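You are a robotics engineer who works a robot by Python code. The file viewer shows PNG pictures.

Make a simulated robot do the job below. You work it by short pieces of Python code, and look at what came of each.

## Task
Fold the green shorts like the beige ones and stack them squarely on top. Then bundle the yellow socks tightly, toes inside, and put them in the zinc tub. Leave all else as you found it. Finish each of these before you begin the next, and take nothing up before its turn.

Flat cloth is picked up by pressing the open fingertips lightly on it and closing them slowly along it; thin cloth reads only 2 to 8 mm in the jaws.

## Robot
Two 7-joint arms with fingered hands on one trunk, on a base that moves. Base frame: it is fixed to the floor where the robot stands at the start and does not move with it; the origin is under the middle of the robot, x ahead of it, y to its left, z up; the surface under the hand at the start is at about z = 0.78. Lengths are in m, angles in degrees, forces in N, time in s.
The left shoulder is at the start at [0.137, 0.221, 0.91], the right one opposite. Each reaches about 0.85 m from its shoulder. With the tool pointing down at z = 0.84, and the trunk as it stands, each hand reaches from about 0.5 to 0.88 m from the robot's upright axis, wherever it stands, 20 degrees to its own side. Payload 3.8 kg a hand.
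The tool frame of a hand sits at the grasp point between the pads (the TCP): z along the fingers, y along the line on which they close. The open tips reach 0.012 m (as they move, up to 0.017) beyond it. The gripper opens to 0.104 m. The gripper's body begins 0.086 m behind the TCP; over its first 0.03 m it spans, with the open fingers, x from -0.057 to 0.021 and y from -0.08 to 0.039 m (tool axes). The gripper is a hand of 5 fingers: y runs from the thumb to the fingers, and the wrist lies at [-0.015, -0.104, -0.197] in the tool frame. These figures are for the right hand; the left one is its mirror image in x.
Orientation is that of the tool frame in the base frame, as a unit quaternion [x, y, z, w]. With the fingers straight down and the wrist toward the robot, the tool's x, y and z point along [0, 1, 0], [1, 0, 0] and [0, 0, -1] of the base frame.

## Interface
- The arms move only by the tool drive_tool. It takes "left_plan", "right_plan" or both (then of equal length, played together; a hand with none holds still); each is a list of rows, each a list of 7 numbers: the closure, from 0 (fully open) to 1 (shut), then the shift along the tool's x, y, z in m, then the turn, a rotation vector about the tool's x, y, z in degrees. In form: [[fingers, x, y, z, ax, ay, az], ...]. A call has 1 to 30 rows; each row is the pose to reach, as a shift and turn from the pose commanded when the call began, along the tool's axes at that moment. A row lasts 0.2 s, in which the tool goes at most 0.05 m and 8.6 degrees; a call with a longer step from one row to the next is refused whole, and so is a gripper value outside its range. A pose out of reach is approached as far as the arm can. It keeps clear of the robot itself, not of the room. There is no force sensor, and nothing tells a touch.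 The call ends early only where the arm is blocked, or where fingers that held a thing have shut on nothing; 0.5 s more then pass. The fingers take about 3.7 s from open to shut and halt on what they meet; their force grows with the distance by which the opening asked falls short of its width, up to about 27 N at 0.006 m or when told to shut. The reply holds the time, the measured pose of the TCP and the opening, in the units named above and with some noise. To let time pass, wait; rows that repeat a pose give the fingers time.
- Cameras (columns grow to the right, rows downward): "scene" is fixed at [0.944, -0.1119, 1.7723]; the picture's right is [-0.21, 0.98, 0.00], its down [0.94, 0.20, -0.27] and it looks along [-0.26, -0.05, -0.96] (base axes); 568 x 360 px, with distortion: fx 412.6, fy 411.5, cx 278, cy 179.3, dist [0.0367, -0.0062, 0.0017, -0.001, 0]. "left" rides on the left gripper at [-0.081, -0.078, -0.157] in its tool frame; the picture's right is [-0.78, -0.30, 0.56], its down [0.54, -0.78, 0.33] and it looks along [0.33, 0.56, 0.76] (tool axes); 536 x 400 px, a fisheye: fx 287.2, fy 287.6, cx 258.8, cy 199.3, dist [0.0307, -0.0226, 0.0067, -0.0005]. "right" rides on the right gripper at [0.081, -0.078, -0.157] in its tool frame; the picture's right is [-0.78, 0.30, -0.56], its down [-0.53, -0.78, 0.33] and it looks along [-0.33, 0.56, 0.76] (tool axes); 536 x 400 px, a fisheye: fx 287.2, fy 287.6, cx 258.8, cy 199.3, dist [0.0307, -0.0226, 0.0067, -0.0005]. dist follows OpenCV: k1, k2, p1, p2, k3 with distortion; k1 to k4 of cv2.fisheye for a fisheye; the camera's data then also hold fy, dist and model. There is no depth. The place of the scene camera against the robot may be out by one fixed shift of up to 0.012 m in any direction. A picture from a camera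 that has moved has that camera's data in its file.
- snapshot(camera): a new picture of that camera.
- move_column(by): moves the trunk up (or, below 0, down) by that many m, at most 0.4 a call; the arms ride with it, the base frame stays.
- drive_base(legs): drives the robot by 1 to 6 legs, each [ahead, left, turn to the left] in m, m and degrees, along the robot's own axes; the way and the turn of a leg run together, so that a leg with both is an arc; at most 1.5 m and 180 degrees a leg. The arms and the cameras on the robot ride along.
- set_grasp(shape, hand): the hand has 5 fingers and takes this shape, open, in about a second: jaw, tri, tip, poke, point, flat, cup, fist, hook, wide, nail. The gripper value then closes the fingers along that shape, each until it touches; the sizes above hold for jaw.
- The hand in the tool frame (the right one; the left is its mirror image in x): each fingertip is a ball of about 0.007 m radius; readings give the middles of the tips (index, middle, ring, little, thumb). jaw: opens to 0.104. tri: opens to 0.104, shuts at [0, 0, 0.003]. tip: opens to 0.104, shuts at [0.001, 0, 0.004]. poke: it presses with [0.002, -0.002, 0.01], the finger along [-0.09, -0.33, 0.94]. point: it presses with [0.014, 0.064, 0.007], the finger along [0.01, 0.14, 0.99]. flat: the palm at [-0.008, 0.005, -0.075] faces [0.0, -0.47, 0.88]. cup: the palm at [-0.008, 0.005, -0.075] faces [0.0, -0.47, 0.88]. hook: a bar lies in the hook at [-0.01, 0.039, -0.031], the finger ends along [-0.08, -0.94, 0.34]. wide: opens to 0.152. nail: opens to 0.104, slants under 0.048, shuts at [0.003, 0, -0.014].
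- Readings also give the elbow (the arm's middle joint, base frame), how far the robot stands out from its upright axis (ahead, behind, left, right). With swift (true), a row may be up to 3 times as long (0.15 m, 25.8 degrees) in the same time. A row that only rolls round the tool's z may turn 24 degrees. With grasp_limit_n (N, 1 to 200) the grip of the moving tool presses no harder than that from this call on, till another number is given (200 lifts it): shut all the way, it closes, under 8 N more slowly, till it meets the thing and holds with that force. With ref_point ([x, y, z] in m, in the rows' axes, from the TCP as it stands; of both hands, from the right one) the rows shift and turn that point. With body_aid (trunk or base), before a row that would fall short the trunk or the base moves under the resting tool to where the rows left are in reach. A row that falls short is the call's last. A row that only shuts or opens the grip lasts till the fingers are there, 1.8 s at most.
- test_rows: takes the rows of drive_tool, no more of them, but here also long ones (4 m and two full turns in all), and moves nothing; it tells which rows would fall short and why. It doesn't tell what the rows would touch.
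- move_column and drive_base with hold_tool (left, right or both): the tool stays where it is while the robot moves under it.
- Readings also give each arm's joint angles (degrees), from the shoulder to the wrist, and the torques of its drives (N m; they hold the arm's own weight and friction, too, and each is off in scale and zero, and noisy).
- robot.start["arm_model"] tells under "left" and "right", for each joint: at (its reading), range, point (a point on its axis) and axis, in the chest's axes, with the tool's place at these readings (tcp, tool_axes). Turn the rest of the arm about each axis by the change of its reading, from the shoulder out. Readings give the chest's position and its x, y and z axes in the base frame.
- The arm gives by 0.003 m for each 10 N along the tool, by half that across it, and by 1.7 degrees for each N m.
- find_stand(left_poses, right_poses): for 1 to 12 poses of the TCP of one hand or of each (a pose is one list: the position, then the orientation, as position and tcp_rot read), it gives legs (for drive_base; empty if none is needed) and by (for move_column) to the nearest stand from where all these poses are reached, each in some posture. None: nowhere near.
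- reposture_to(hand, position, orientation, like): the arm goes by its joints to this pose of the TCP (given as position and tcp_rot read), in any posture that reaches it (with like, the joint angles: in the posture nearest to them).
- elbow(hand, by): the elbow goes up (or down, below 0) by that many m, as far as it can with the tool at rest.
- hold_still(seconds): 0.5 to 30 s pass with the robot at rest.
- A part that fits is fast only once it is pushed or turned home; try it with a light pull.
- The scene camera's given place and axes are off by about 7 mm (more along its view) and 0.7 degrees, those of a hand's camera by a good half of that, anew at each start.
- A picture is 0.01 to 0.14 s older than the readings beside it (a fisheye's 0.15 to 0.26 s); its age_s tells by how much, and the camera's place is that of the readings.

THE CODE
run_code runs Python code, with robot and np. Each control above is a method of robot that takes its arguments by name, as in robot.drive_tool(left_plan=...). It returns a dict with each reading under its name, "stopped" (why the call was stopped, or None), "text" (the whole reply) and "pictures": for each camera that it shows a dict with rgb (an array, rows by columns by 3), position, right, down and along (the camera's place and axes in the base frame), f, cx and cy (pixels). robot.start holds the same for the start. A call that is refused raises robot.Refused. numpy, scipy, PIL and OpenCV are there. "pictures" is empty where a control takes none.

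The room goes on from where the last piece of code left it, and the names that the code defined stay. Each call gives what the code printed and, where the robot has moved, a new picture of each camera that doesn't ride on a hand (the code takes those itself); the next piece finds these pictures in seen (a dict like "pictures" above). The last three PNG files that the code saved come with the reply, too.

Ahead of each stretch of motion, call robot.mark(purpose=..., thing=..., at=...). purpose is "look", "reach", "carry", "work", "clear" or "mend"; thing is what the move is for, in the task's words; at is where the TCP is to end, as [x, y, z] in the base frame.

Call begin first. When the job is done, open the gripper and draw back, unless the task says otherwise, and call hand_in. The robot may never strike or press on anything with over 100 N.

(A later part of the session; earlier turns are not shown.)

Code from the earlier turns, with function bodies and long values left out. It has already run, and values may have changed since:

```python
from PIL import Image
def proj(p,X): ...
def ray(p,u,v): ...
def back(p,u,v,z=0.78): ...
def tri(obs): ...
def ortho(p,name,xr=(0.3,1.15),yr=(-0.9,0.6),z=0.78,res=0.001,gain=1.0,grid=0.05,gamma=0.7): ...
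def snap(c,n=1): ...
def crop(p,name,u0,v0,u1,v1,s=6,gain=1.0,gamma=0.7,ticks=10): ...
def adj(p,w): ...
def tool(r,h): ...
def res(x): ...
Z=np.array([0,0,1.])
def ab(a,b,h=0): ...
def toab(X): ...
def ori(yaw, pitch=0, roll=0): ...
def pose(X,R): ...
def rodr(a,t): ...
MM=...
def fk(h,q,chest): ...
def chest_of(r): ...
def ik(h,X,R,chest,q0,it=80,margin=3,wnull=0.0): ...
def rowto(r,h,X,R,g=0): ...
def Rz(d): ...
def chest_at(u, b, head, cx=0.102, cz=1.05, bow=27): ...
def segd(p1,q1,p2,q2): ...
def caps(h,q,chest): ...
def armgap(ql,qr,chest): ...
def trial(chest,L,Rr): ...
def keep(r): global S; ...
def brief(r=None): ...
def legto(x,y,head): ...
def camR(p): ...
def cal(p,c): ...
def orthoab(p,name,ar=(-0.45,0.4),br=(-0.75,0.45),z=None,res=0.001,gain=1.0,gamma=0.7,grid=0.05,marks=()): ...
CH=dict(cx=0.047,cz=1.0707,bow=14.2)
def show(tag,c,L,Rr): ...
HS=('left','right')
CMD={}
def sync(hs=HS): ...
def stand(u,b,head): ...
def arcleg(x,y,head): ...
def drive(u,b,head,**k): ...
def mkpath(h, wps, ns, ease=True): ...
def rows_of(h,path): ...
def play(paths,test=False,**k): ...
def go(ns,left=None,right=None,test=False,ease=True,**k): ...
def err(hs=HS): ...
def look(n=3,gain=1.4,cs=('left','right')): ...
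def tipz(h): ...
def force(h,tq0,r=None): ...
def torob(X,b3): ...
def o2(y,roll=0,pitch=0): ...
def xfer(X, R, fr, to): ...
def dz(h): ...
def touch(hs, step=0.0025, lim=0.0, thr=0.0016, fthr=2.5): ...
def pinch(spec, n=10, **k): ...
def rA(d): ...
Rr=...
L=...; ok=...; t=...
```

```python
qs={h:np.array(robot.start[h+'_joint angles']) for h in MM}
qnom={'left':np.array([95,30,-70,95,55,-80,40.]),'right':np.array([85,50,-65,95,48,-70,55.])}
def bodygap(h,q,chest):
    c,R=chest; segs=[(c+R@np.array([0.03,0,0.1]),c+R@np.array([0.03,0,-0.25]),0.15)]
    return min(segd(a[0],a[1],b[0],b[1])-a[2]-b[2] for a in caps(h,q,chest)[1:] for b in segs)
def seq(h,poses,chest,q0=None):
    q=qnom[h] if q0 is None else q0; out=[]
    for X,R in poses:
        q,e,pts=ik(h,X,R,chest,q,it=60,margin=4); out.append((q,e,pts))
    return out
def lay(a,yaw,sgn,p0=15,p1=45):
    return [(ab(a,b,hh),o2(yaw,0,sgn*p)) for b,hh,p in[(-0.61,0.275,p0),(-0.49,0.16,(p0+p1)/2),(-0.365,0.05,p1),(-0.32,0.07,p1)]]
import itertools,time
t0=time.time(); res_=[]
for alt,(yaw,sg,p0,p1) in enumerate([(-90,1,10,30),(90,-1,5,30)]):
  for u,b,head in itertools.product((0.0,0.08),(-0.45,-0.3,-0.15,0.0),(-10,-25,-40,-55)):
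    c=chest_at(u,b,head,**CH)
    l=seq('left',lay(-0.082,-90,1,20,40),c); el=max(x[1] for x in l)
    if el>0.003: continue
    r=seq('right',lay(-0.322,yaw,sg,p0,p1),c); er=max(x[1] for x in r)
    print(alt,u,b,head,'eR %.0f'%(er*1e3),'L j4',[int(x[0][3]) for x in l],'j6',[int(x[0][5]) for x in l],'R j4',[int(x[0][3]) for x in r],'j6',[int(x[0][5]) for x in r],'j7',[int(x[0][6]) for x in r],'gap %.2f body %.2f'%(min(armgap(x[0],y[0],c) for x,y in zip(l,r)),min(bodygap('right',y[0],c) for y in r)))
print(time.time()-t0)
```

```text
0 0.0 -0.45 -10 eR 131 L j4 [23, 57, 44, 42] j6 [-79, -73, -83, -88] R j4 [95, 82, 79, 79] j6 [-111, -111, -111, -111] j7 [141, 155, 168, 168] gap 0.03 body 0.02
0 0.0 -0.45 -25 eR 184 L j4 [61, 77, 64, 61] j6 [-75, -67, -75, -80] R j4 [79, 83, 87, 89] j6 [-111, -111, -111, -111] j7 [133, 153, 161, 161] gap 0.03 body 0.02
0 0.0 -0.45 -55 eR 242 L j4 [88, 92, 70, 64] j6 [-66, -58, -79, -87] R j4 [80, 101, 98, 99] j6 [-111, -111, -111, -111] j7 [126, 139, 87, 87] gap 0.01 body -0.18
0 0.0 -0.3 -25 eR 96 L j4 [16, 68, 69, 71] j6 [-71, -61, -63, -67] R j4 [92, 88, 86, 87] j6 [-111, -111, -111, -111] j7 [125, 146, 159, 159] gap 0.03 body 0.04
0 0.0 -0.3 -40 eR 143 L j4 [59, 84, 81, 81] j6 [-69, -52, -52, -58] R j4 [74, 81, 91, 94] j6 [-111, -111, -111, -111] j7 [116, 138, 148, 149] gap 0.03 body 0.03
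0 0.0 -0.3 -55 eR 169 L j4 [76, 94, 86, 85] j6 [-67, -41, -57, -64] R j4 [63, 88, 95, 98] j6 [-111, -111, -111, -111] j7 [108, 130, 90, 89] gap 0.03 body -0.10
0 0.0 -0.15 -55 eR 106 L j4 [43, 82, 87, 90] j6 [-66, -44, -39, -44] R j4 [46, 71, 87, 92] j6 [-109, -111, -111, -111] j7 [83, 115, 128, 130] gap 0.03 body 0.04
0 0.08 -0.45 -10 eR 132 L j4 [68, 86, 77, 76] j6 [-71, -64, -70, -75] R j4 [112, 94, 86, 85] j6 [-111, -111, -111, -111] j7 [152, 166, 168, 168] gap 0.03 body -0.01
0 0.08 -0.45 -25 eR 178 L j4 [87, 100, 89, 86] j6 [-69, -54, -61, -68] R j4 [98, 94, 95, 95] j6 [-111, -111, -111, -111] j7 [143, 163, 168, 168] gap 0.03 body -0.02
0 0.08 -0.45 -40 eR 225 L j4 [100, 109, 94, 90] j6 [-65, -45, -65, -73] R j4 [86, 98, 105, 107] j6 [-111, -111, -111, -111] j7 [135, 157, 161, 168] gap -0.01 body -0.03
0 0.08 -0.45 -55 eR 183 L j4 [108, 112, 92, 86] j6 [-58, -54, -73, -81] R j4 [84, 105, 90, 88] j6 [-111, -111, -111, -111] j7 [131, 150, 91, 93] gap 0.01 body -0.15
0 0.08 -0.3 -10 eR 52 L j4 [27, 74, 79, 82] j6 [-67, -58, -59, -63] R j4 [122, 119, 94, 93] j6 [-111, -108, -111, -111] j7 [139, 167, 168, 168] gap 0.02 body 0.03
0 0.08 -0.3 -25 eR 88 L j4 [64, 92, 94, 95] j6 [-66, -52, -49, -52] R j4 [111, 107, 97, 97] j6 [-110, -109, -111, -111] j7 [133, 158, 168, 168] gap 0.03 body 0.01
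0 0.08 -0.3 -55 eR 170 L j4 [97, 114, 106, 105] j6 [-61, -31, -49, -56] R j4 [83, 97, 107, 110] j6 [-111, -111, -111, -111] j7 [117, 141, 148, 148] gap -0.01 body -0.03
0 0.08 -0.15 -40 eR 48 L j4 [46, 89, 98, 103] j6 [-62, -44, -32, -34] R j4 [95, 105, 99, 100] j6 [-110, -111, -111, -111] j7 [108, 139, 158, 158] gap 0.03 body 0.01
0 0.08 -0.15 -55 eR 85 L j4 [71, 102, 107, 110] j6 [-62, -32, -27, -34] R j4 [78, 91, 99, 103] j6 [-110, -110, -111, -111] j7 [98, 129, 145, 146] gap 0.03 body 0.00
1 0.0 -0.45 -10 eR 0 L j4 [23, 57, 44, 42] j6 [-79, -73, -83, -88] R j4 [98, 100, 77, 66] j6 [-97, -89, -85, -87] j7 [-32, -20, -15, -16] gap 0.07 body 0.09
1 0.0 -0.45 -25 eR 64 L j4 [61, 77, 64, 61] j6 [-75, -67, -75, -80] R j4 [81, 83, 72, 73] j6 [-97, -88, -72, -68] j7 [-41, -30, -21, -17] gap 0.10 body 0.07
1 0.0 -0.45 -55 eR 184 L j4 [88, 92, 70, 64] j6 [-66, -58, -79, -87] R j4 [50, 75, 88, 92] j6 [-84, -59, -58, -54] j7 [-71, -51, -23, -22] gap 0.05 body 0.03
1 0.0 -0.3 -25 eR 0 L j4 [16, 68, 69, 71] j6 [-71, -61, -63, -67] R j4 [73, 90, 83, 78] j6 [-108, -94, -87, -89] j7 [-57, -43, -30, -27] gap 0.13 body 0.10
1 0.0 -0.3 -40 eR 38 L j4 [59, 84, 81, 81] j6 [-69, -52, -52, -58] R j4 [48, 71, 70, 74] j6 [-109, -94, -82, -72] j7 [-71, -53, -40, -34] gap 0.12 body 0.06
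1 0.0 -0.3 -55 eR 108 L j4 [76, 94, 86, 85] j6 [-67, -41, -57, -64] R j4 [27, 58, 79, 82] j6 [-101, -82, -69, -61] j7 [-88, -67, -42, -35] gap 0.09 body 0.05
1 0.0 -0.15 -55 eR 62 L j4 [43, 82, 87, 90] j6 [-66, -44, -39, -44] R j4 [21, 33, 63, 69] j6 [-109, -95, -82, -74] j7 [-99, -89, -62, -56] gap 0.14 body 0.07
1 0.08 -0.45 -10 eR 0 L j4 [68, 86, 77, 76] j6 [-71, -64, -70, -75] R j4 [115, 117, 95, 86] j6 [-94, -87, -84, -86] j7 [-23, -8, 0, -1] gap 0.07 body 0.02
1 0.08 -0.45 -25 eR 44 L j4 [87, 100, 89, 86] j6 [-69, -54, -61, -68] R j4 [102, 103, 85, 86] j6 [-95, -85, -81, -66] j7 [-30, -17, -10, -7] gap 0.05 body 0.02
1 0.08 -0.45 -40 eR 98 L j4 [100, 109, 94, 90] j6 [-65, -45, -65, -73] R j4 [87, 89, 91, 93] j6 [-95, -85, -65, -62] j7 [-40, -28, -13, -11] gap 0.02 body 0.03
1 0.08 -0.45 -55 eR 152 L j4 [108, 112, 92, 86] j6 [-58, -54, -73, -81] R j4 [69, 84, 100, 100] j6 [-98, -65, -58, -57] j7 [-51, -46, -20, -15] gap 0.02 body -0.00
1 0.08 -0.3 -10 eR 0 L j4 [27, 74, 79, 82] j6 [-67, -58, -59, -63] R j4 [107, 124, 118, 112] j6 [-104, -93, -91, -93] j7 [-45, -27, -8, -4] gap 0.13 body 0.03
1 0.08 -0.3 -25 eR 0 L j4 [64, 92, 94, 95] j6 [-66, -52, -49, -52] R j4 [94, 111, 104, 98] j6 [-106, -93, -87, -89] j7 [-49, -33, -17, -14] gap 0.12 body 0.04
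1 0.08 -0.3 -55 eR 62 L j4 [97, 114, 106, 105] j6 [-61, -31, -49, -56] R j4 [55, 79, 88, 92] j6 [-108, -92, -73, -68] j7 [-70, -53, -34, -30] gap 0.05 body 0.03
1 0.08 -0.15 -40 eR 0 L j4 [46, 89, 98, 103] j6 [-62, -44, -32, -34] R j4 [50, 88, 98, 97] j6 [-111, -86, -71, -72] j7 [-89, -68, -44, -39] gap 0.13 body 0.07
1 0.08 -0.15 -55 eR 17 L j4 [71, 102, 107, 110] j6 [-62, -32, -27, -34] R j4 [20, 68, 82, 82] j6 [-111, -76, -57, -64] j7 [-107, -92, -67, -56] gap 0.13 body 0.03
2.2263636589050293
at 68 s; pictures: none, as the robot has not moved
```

```python
AF=-0.164
ch=chest_of(S); qs={h:np.array(S[h+'_joint angles']) for h in MM}
for st in[(0.09,-0.475,50),(0.09,-0.40,50),(0.09,-0.35,40),(0.09,-0.42,60)]:
    c=chest_at(*st,**CH)
    r=seq('right',[(ab(-0.05,-0.26,0.13),o2(60)),(ab(-0.12,-0.26,0.1),o2(120)),(ab(AF,-0.26,0.02),o2(180,0,2)),(ab(AF,-0.26,0.16),o2(180,0,2)),(ab(AF,-0.26,0.31),o2(180,0,0))],c,qs['right'])
    l=seq('left',[(ab(-0.2,-0.2,0.13),o2(0)),(ab(-0.18,-0.1,0.1),o2(0)),(ab(AF,-0.027,0.02),o2(0,0,2)),(ab(AF,-0.027,0.16),o2(0,0,2)),(ab(AF,-0.027,0.31),o2(0,0,2))],c,qs['left'])
    print(st)
    for x,y in zip(l,r): print('  L',x[0].round(),round(x[1],3),'R',y[0].round(),round(y[1],3),'elb',toab(y[2][3]).round(2),'gap %.2f'%armgap(x[0],y[0],c))
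```

```text
(0.09, -0.475, 50)
  L [ 89.   3. -68.  88.  56. -78.  28.] 0.0 R [ 94.  80. -72. 109.  78. -64.  22.] 0.0 elb [-0.18 -0.67  0.28] gap 0.05
  L [ 88.   6. -66.  74.  60. -70.  12.] 0.0 R [ 90.  75. -72. 100. 114. -70. -49.] 0.0 elb [-0.17 -0.65  0.27] gap 0.07
  L [ 83.   4. -66.  57.  63. -57.  -4.] 0.0 R [  86.   56.  -76.   83.  118.  -96. -102.] 0.0 elb [-0.16 -0.56  0.23] gap 0.12
  L [ 96.   3. -60.  57.  68. -70.  -2.] 0.0 R [  98.   55.  -70.   83.  125. -109.  -91.] 0.0 elb [-0.15 -0.55  0.27] gap 0.12
  L [116.  -7. -54.  34.  74. -80. -10.] 0.0 R [ 147.   45. -119.   71.  154. -111.  -98.] 0.0 elb [-0.19 -0.54  0.43] gap 0.12
(0.09, -0.4, 50)
  L [ 89.  -5. -70.  90.  51. -81.  37.] 0.0 R [ 91.  94. -70. 117.  85. -60.  14.] 0.0 elb [-0.22 -0.66  0.29] gap 0.05
  L [ 87.   2. -68.  81.  55. -73.  23.] 0.0 R [ 91.  89. -74. 108. 120. -70. -56.] 0.0 elb [-0.2  -0.64  0.28] gap 0.07
  L [ 82.   4. -70.  69.  55. -60.  10.] 0.0 R [  86.   70.  -79.   96.  121.  -95. -105.] 0.0 elb [-0.16 -0.55  0.25] gap 0.12
  L [ 94.   2. -63.  69.  63. -73.  11.] 0.0 R [  99.   70.  -72.   96.  129. -109.  -93.] 0.0 elb [-0.16 -0.55  0.28] gap 0.12
  L [112.  -6. -55.  52.  70. -83.   5.] 0.0 R [ 163.   54. -135.   84.  156. -111. -101.] 0.0 elb [-0.2  -0.53  0.43] gap 0.12
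(0.09, -0.35, 40)
  L [ 88.   1. -70.  99.  48. -87.  48.] 0.0 R [ 93.  85. -71. 114.  86. -61.  10.] 0.0 elb [-0.23 -0.65  0.28] gap 0.05
  L [ 85.  12. -68.  95.  51. -78.  35.] 0.0 R [ 90.  79. -72. 105. 119. -73. -58.] 0.0 elb [-0.22 -0.63  0.27] gap 0.07
  L [ 79.  18. -70.  87.  49. -64.  25.] 0.0 R [  86.   61.  -77.   93.  118.  -99. -107.] 0.0 elb [-0.18 -0.55  0.24] gap 0.12
  L [ 91.  15. -62.  88.  59. -78.  24.] 0.0 R [ 100.   61.  -74.   93.  129. -111.  -96.] 0.0 elb [-0.18 -0.54  0.28] gap 0.12
  L [107.   8. -55.  74.  67. -89.  20.] 0.0 R [ 160.   45. -135.   81.  160. -111. -109.] 0.001 elb [-0.23 -0.52  0.45] gap 0.12
(0.09, -0.42, 60)
  L [ 91. -16. -71.  79.  54. -76.  28.] 0.0 R [ 89. 110. -71. 120.  89. -56.  13.] 0.0 elb [-0.22 -0.66  0.31] gap 0.05
  L [ 90. -13. -69.  65.  59. -69.  13.] 0.0 R [ 94. 104. -80. 112. 123. -68. -58.] 0.0 elb [-0.2  -0.64  0.3 ] gap 0.07
  L [ 85. -14. -69.  48.  61. -56.  -4.] 0.0 R [  91.   84.  -87.  101.  124.  -91. -107.] 0.0 elb [-0.16 -0.55  0.27] gap 0.12
  L [ 98. -16. -62.  48.  66. -68.  -2.] 0.0 R [ 103.   84.  -77.  101.  132. -107.  -93.] 0.0 elb [-0.16 -0.55  0.29] gap 0.12
  L [129. -19. -90.  30. 115. -66.  -9.] 0.008 R [ 166.   73. -128.   92.  146. -111.  -87.] 0.023 elb [-0.17 -0.53  0.37] gap 0.11
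at 68 s; pictures: none, as the robot has not moved
```

```python
robot.mark(purpose='reach',thing='green shorts, cross fold line',at=list(ab(AF,-0.258,0.06)))
L=[(ab(-0.23,-0.17,0.13),o2(-3,8),0.1),(ab(-0.18,-0.05,0.10),o2(0,0,2),0),(ab(AF,-0.03,0.06),o2(0,0,2),0)]
Rr=[(ab(-0.03,-0.245,0.125),o2(62,12),0.1),(ab(-0.11,-0.258,0.10),o2(122),0),(ab(AF,-0.258,0.06),o2(180,0,2),0)]
t=go([9,8,8],L,Rr,test=True,ease=False)
if 'every row' in t:
    go([9,8,8],L,Rr,ease=False); err(); brief()
    pb=look(); _=np.hstack([orthoab(pb['left'],None,ar=(-0.32,-0.02),br=(-0.2,0.05),res=0.0004,z=0.787),orthoab(pb['right'],None,ar=(-0.32,-0.02),br=(-0.38,-0.13),res=0.0004,z=0.787,gain=1.4)]); Image.fromarray(_).save('a.png')
```

```text
left max step 0.0203 1.1
right max step 0.0115 7.6
every row is in reach
left fingertips at the last pose, as now bent (base frame): [[0.615, 0.216, 0.835], [0.613, 0.233, 0.835], [0.611, 0.249, 0.839], [0.612, 0.265, 0.851], [0.537, 0.215, 0.833]]
right fingertips at the last pose, as now bent (base frame): [[0.562, -0.019, 0.835], [0.56, -0.002, 0.835], [0.559, 0.015, 0.839], [0.554, 0.029, 0.851], [0.638, -0.005, 0.834]]
left ab [-0.1645 -0.0311  0.0606] err mm [-0.4 -1.2  0.6] rot [0.1 0.3 0.1] w 0.1029 tq [18.91, -1.12, 6.19, 4.37, 0.1, 0.89, 0.06]
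right ab [-0.164  -0.2589  0.0608] err mm [ 0.1 -0.9  0.8] rot [-0.1  0.1  0.1] w 0.0989 tq [15.18, 2.55, 7.23, 0.42, 0.51, -0.27, -0.07]
left [0.5761, 0.2177, 0.8376] ab [-0.1645 -0.0311  0.0606] w 0.1029 q [87.3, 4.5, -63.9, 56.3, 65.3, -61.4, -5.4] elb [0.1501, 0.1351, 0.9891]
right [0.5992, -0.0089, 0.8378] ab [-0.164  -0.2589  0.0608] w 0.0989 q [87.9, 52.4, -71.4, 81.6, 118.2, -101.2, -97.4] elb [0.6401, -0.3049, 1.0141]
base [0.1242, -0.2882, 55.8] chest [0.149, -0.2538, 1.0708] [0.5438, 0.8029, -0.2443] t 73.1 [0.75, 0.38, 0.34, 0.51]
at 73 s; pictures: scene, left.png, right.png, a.png
```

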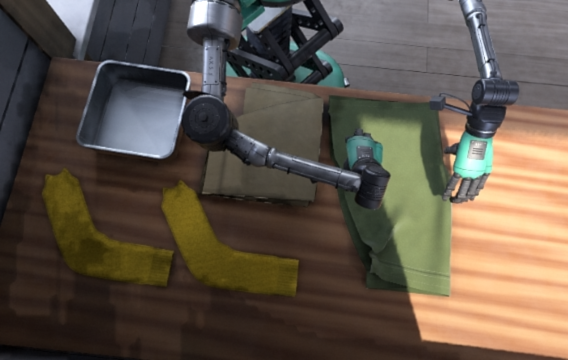

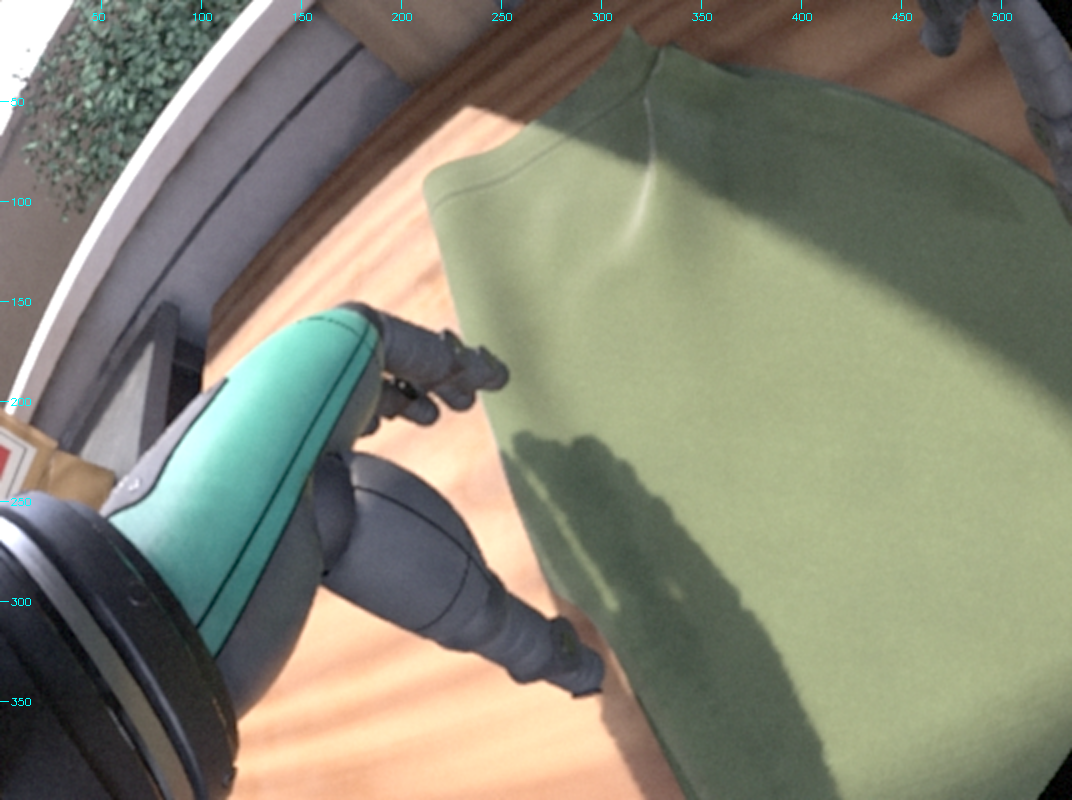

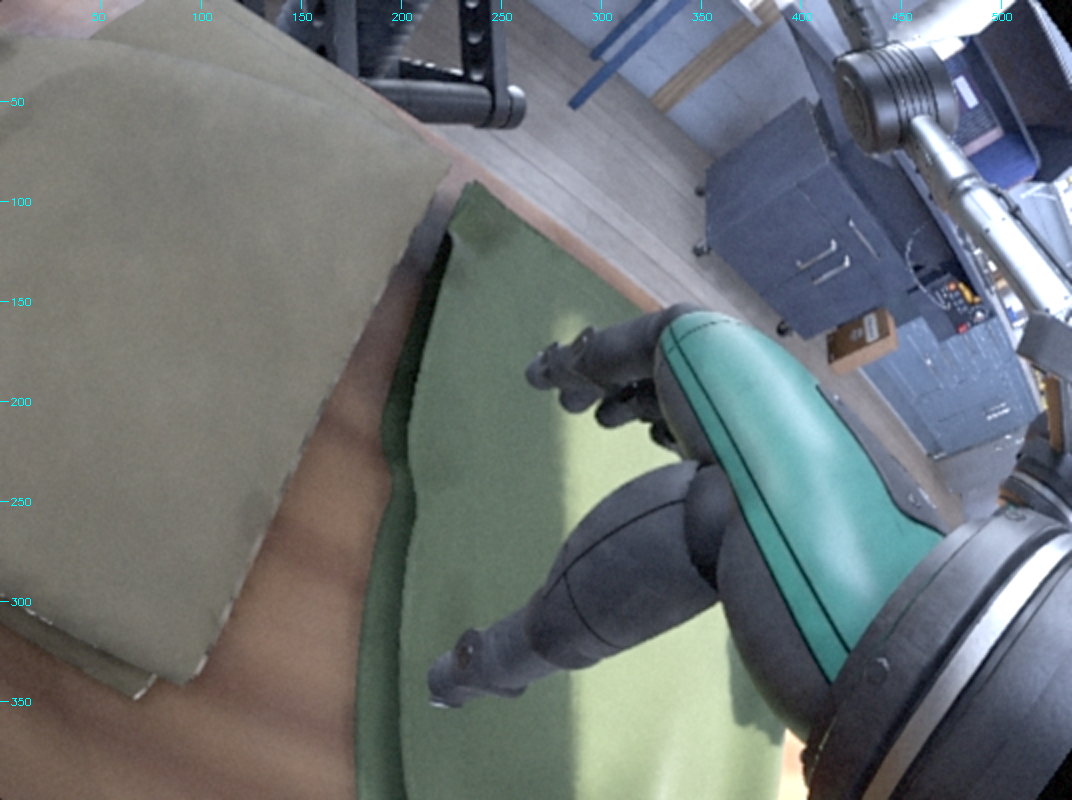

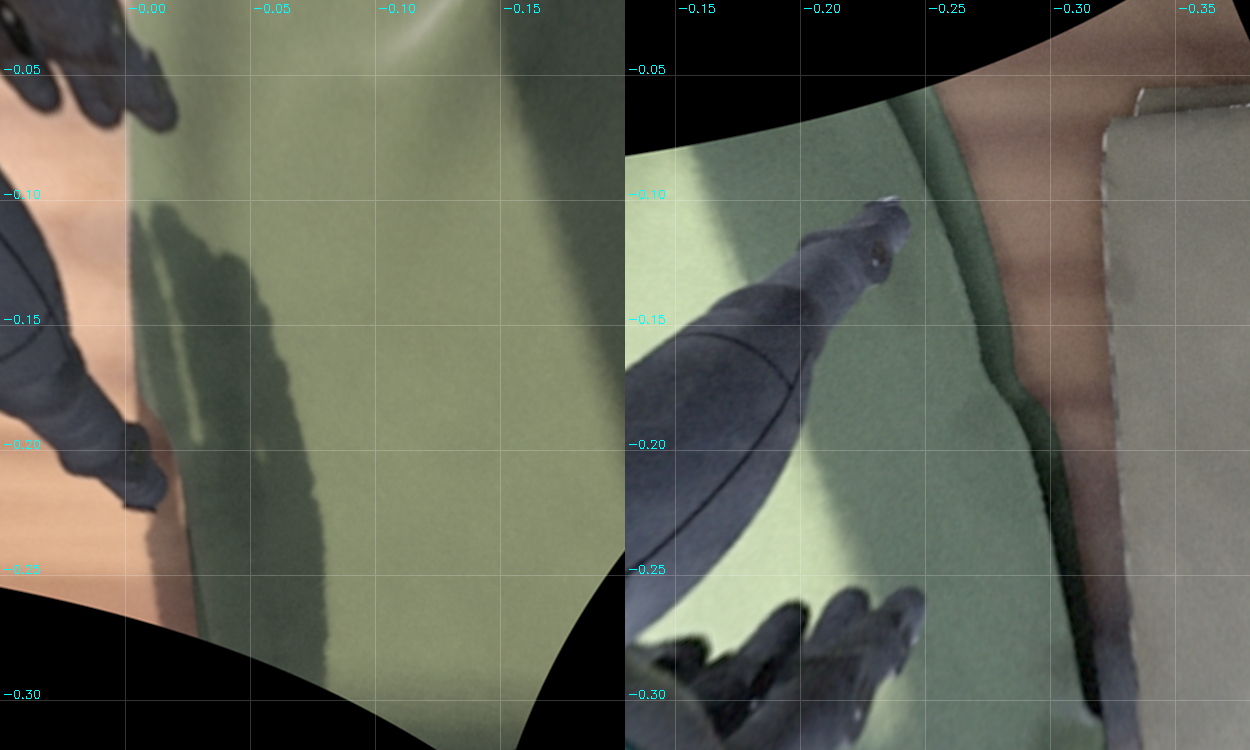

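```python
robot.mark(purpose='reach',thing='green shorts, cross fold line',at=list(ab(AF,-0.24,0.014)))
go(4,(ab(AF,-0.042,0.023),o2(0,0,1.5),0),(ab(AF,-0.24,0.022),o2(180,0,1.5),0)); err()
touch(HS,lim=0.004,thr=0.002,fthr=3.0)
print(S['left_fingertips'],S['right_fingertips'])
pb=look()
```

```text
left ab [-0.1646 -0.0432  0.0233] err mm [-0.5 -1.2  0.3] rot [0.1 0.4 0.2] w 0.1029 tq [18.81, -1.99, 5.96, 4.03, 0.22, 0.72, 0.04]
right ab [-0.1642 -0.2412  0.0232] err mm [-0.  -1.2  1.2] rot [-0.1  0.1  0.1] w 0.0989 tq [15.56, 2.26, 6.83, 0.99, 0.67, -0.2, -0.01]
left cmd h 0.0205 meas 0.0216 give 0.8 [ 0.  -0.3  0.6] 0.1029
right cmd h 0.0195 meas 0.0208 give 0.1 [0.2 0.4 0.6] 0.0989
left cmd h 0.0180 meas 0.0185 give 0.2 [-0.6 -0.4  2. ] 0.1023
right cmd h 0.0170 meas 0.0186 give 0.4 [-0.1  0.4  0.5] 0.0989
left cmd h 0.0155 meas 0.0181 give 2.3 [-1.4  0.1  4.3] 0.0936
right cmd h 0.0145 meas 0.0155 give -0.2 [-0.2  0.1  1.2] 0.0989
right cmd h 0.0120 meas 0.0146 give 1.4 [-0.4  0.7  3.9] 0.0983
right cmd h 0.0095 meas 0.0134 give 2.7 [1.2 0.5 7.6] 0.0955
[[-0.0061, 0.0582, 0.0023], [0.011, 0.0594, 0.0042], [0.0272, 0.0605, 0.0005], [0.0425, 0.0566, -0.0195], [-0.0005, -0.0557, 0.001]] [[0.0058, 0.0585, 0.0021], [-0.0113, 0.0602, 0.0038], [-0.0267, 0.0599, 0.0015], [-0.0422, 0.0536, -0.018], [-0.0005, -0.0569, 0.0009]]
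at 84 s; pictures: scene, left.png, right.png
```

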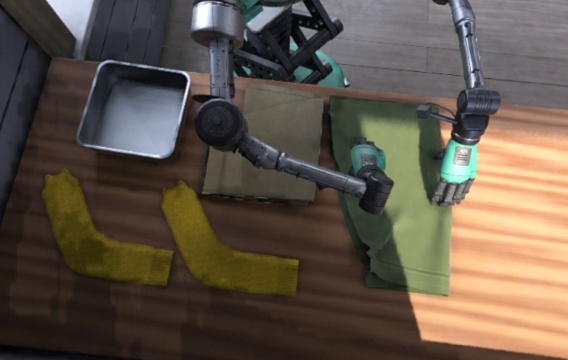

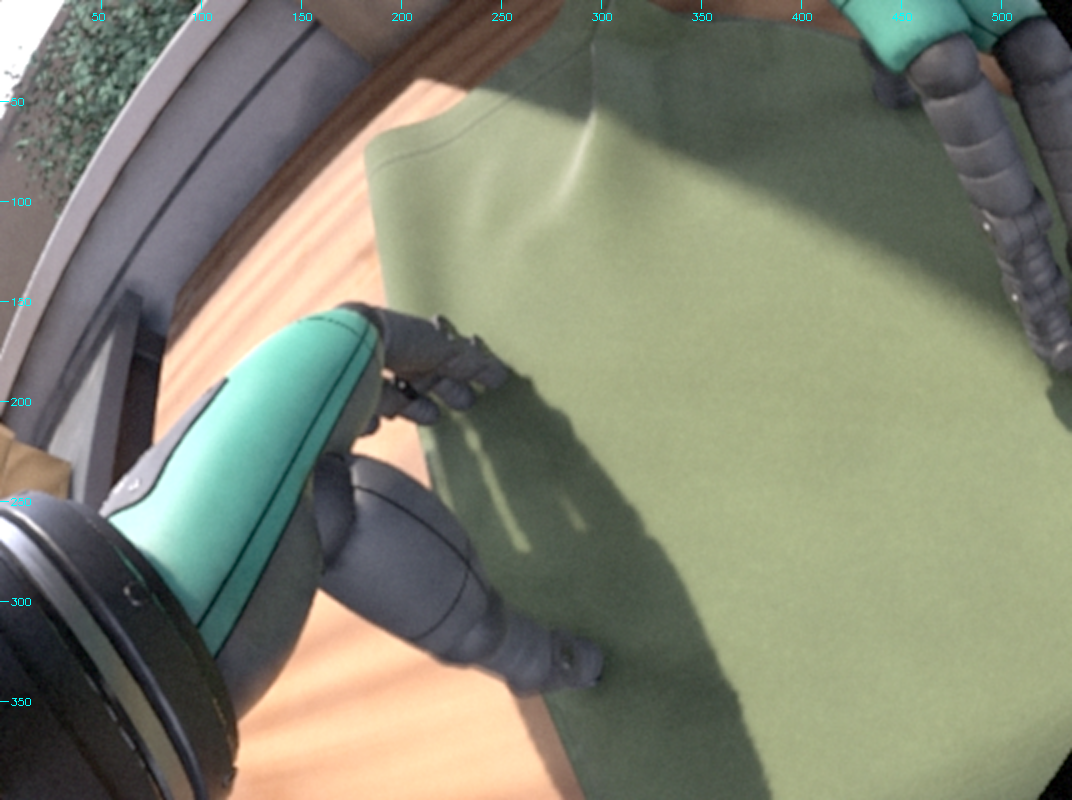

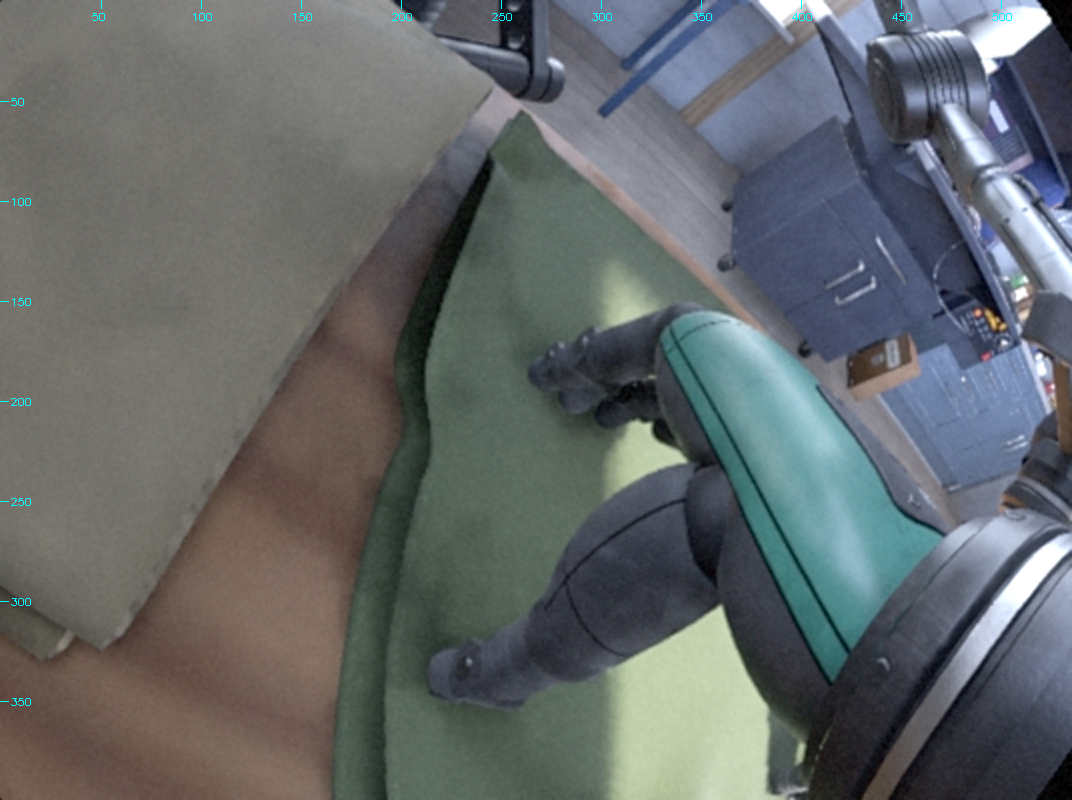

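```python
robot.mark(purpose='work',thing='green shorts (pinch the cross fold)',at=list(ab(AF,-0.24,0.012)))
P={}
for h,dzz in(('left',-0.0005),('right',0.001)):
    X,R=CMD[h]; P[h]=[(X+dzz*Z*min(1,(i+1)/3),R,min(1,(i+1)/20)) for i in range(22)]
play(P); err(); print(S['left_fingertips'],S['right_fingertips'])
pb=look(cs=('left','right','scene'))
```

```text
left ab [-0.1643 -0.0442  0.0189] err mm [-0.1 -2.2  3.9] rot [ 0.1 -0.1 -0.1] w 0.0102 tq [15.96, -0.04, 4.46, 2.39, -0.3, 0.12, -0.03]
right ab [-0.1645 -0.2405  0.0149] err mm [-0.4 -0.5  4.4] rot [0.3 0.2 0.1] w 0.0112 tq [12.07, 2.64, 4.71, 0.38, -0.45, -0.45, -0.01]
[[-0.0036, 0.0131, 0.0037], [0.0118, 0.0117, 0.0032], [0.0281, 0.0089, 0.0014], [0.0418, 0.0094, -0.0117], [-0.0006, -0.0054, -0.0004]] [[0.0073, 0.0131, 0.0038], [-0.0106, 0.0141, 0.0019], [-0.027, 0.0119, 0.0005], [-0.0422, 0.0116, -0.0123], [0.0011, -0.0053, 0.0001]]
at 101 s; pictures: scene, left.png, right.png, scene.png
```

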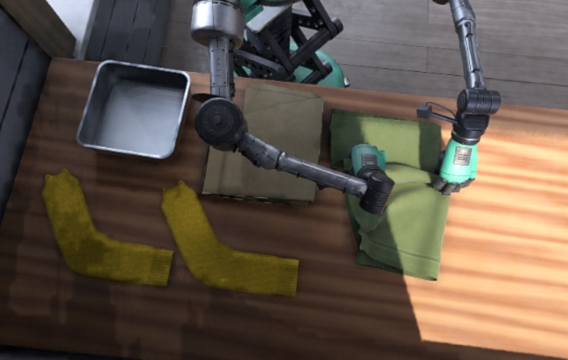

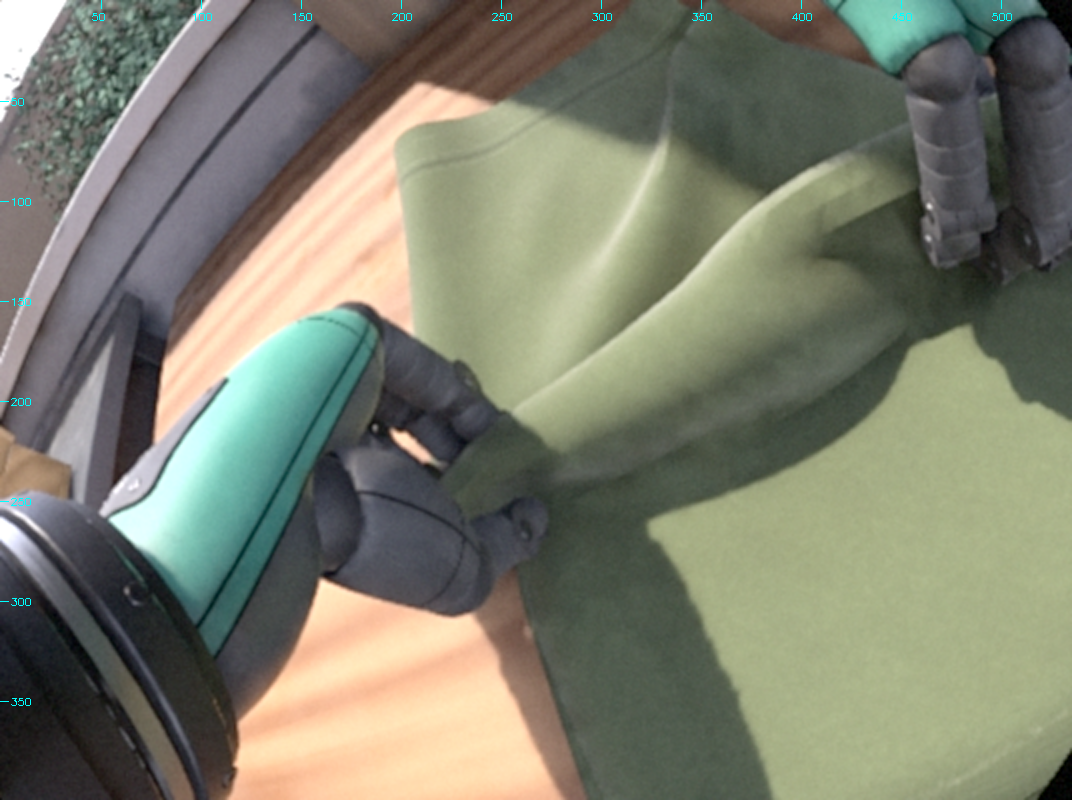

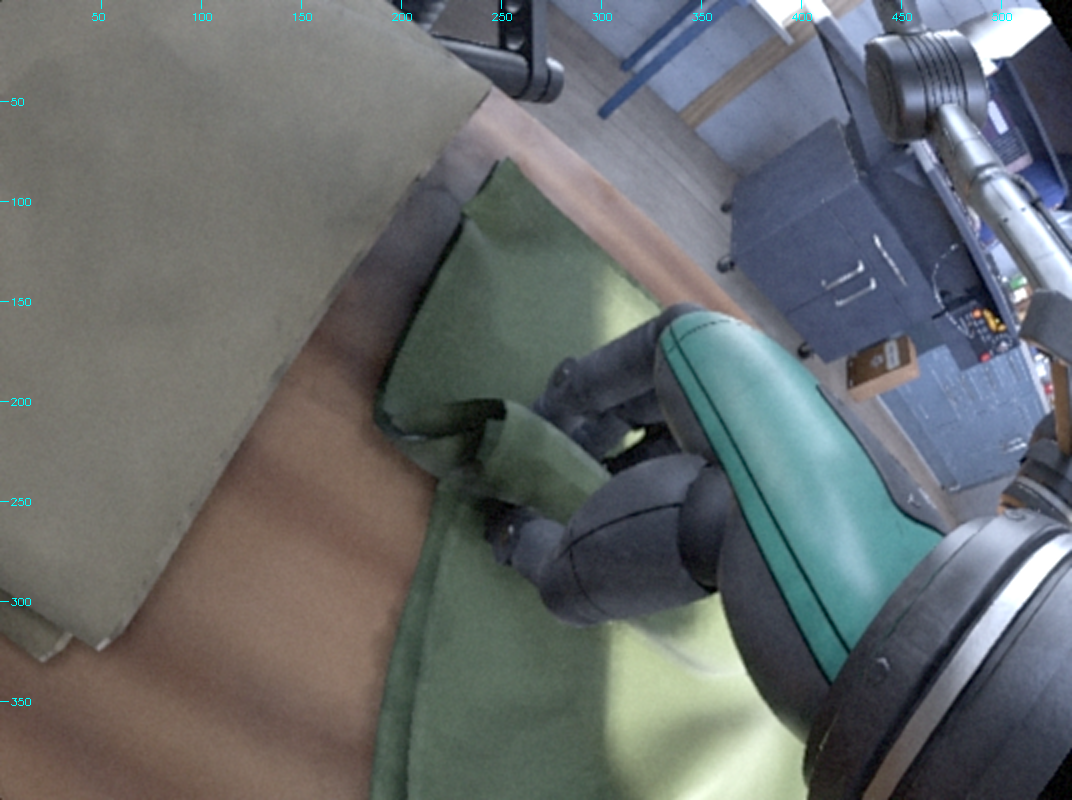

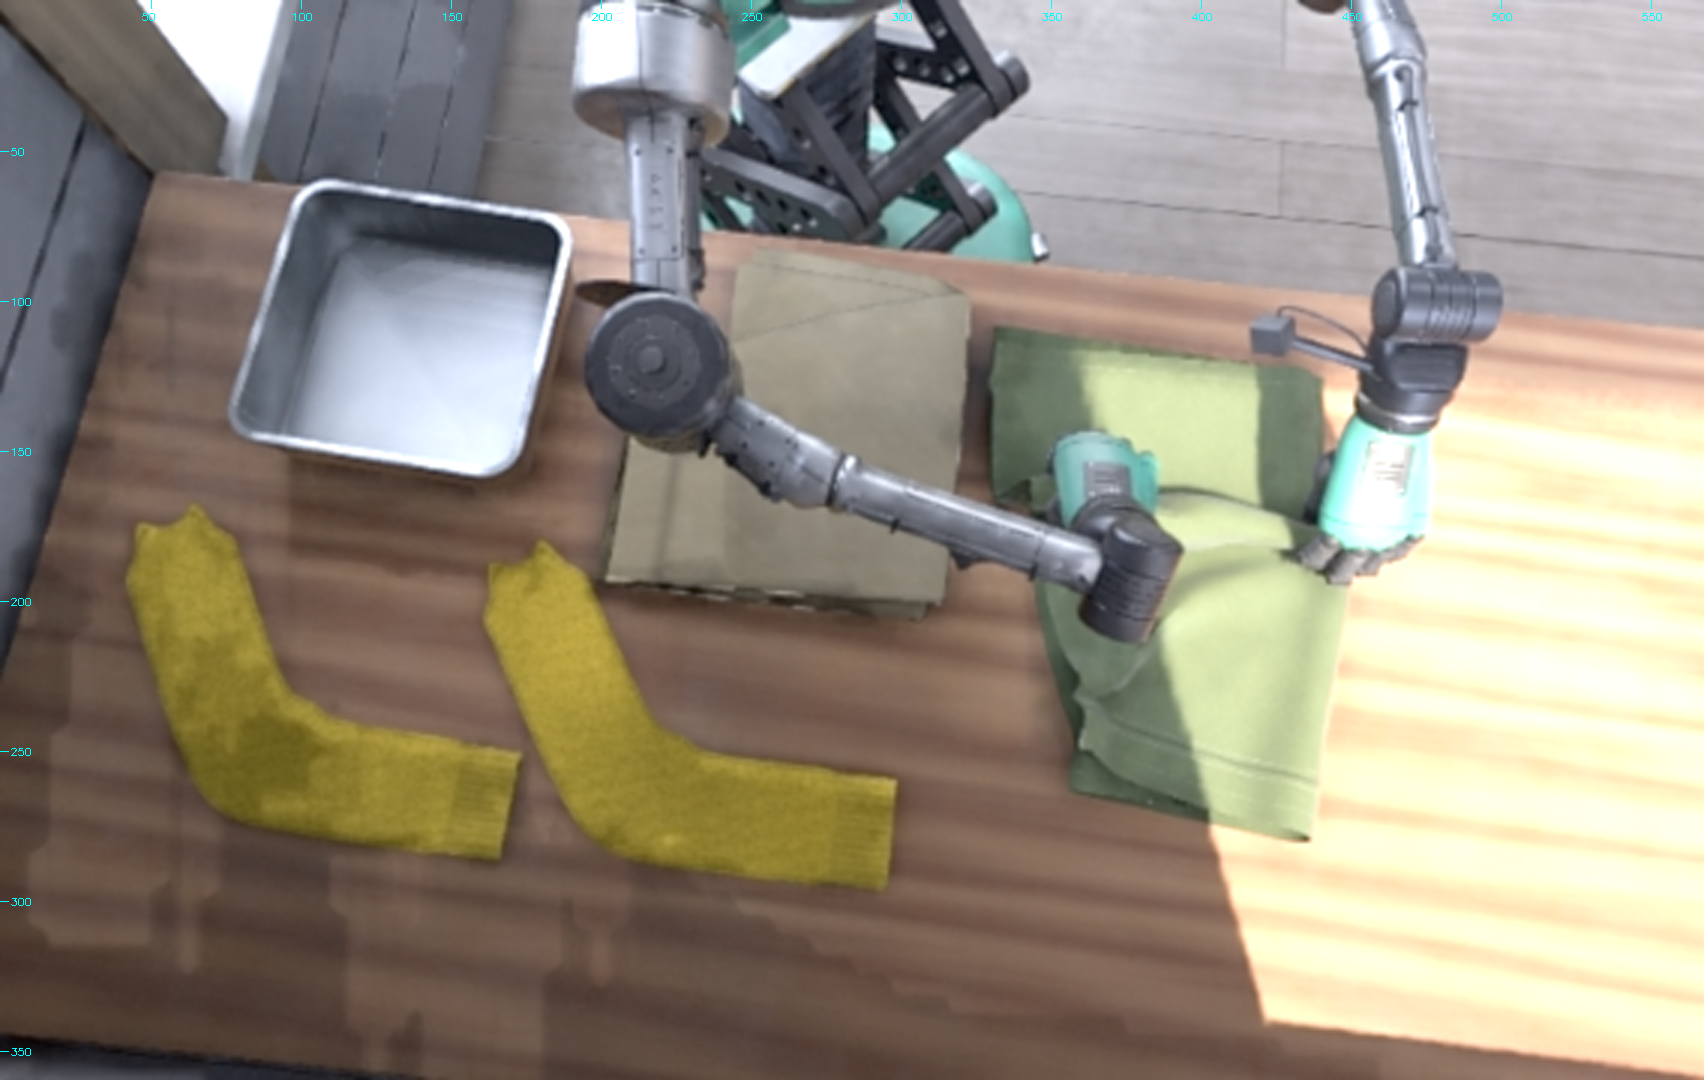

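```python
robot.mark(purpose='work',thing='green shorts (cross fold)',at=list(ab(AF,-0.24,0.31)))
L=[(ab(AF,-0.041,0.12),o2(0,0,4),1),(ab(AF-0.01,-0.05,0.31),o2(0,0,15),1)]
Rr=[(ab(AF,-0.24,0.116),o2(180,0,-4),1),(ab(AF-0.01,-0.249,0.306),o2(180,0,-15),1)]
t=go([6,9],L,Rr,test=True)
if 'every row' in t:
    go([6,9],L,Rr); err(); brief()
    pb=look(cs=('left','right','scene'))
```

```text
left max step 0.0251 1.5
right max step 0.0251 1.5
every row is in reach
left fingertips at the last pose, as now bent (base frame): [[0.583, 0.191, 1.087], [0.58, 0.209, 1.088], [0.575, 0.225, 1.089], [0.57, 0.239, 1.102], [0.563, 0.194, 1.086]]
right fingertips at the last pose, as now bent (base frame): [[0.578, -0.01, 1.077], [0.575, 0.008, 1.077], [0.574, 0.024, 1.08], [0.57, 0.04, 1.093], [0.593, -0.002, 1.085]]
left ab [-0.1739 -0.0513  0.31  ] err mm [ 0.3 -1.3  0. ] rot [ 0.1  0.1 -0. ] w 0.0077 tq [19.4, 1.07, 6.87, 2.73, -0.08, 1.07, 0.04]
right ab [-0.1734 -0.2504  0.3064] err mm [ 0.7 -1.3  0.4] rot [ 0.1  0.  -0.3] w 0.0102 tq [14.3, -1.33, 6.48, -1.08, 0.29, -0.19, 0.04]
left [0.5688, 0.1967, 1.087] ab [-0.1739 -0.0513  0.31  ] w 0.0077 q [103.5, 7.2, -51.9, 65.7, 69.4, -71.9, 2.0] elb [0.1402, 0.1517, 1.076]
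right [0.589, -0.0014, 1.0834] ab [-0.1734 -0.2504  0.3064] w 0.0102 q [127.0, 44.6, -83.0, 77.9, 126.5, -114.5, -82.1] elb [0.623, -0.2762, 1.1541]
base [0.1242, -0.2882, 55.8] chest [0.149, -0.254, 1.0708] [0.5438, 0.8029, -0.2443] t 104.8 [0.71, 0.38, 0.34, 0.47]
at 108 s; pictures: scene, left.png, right.png, scene.png
```

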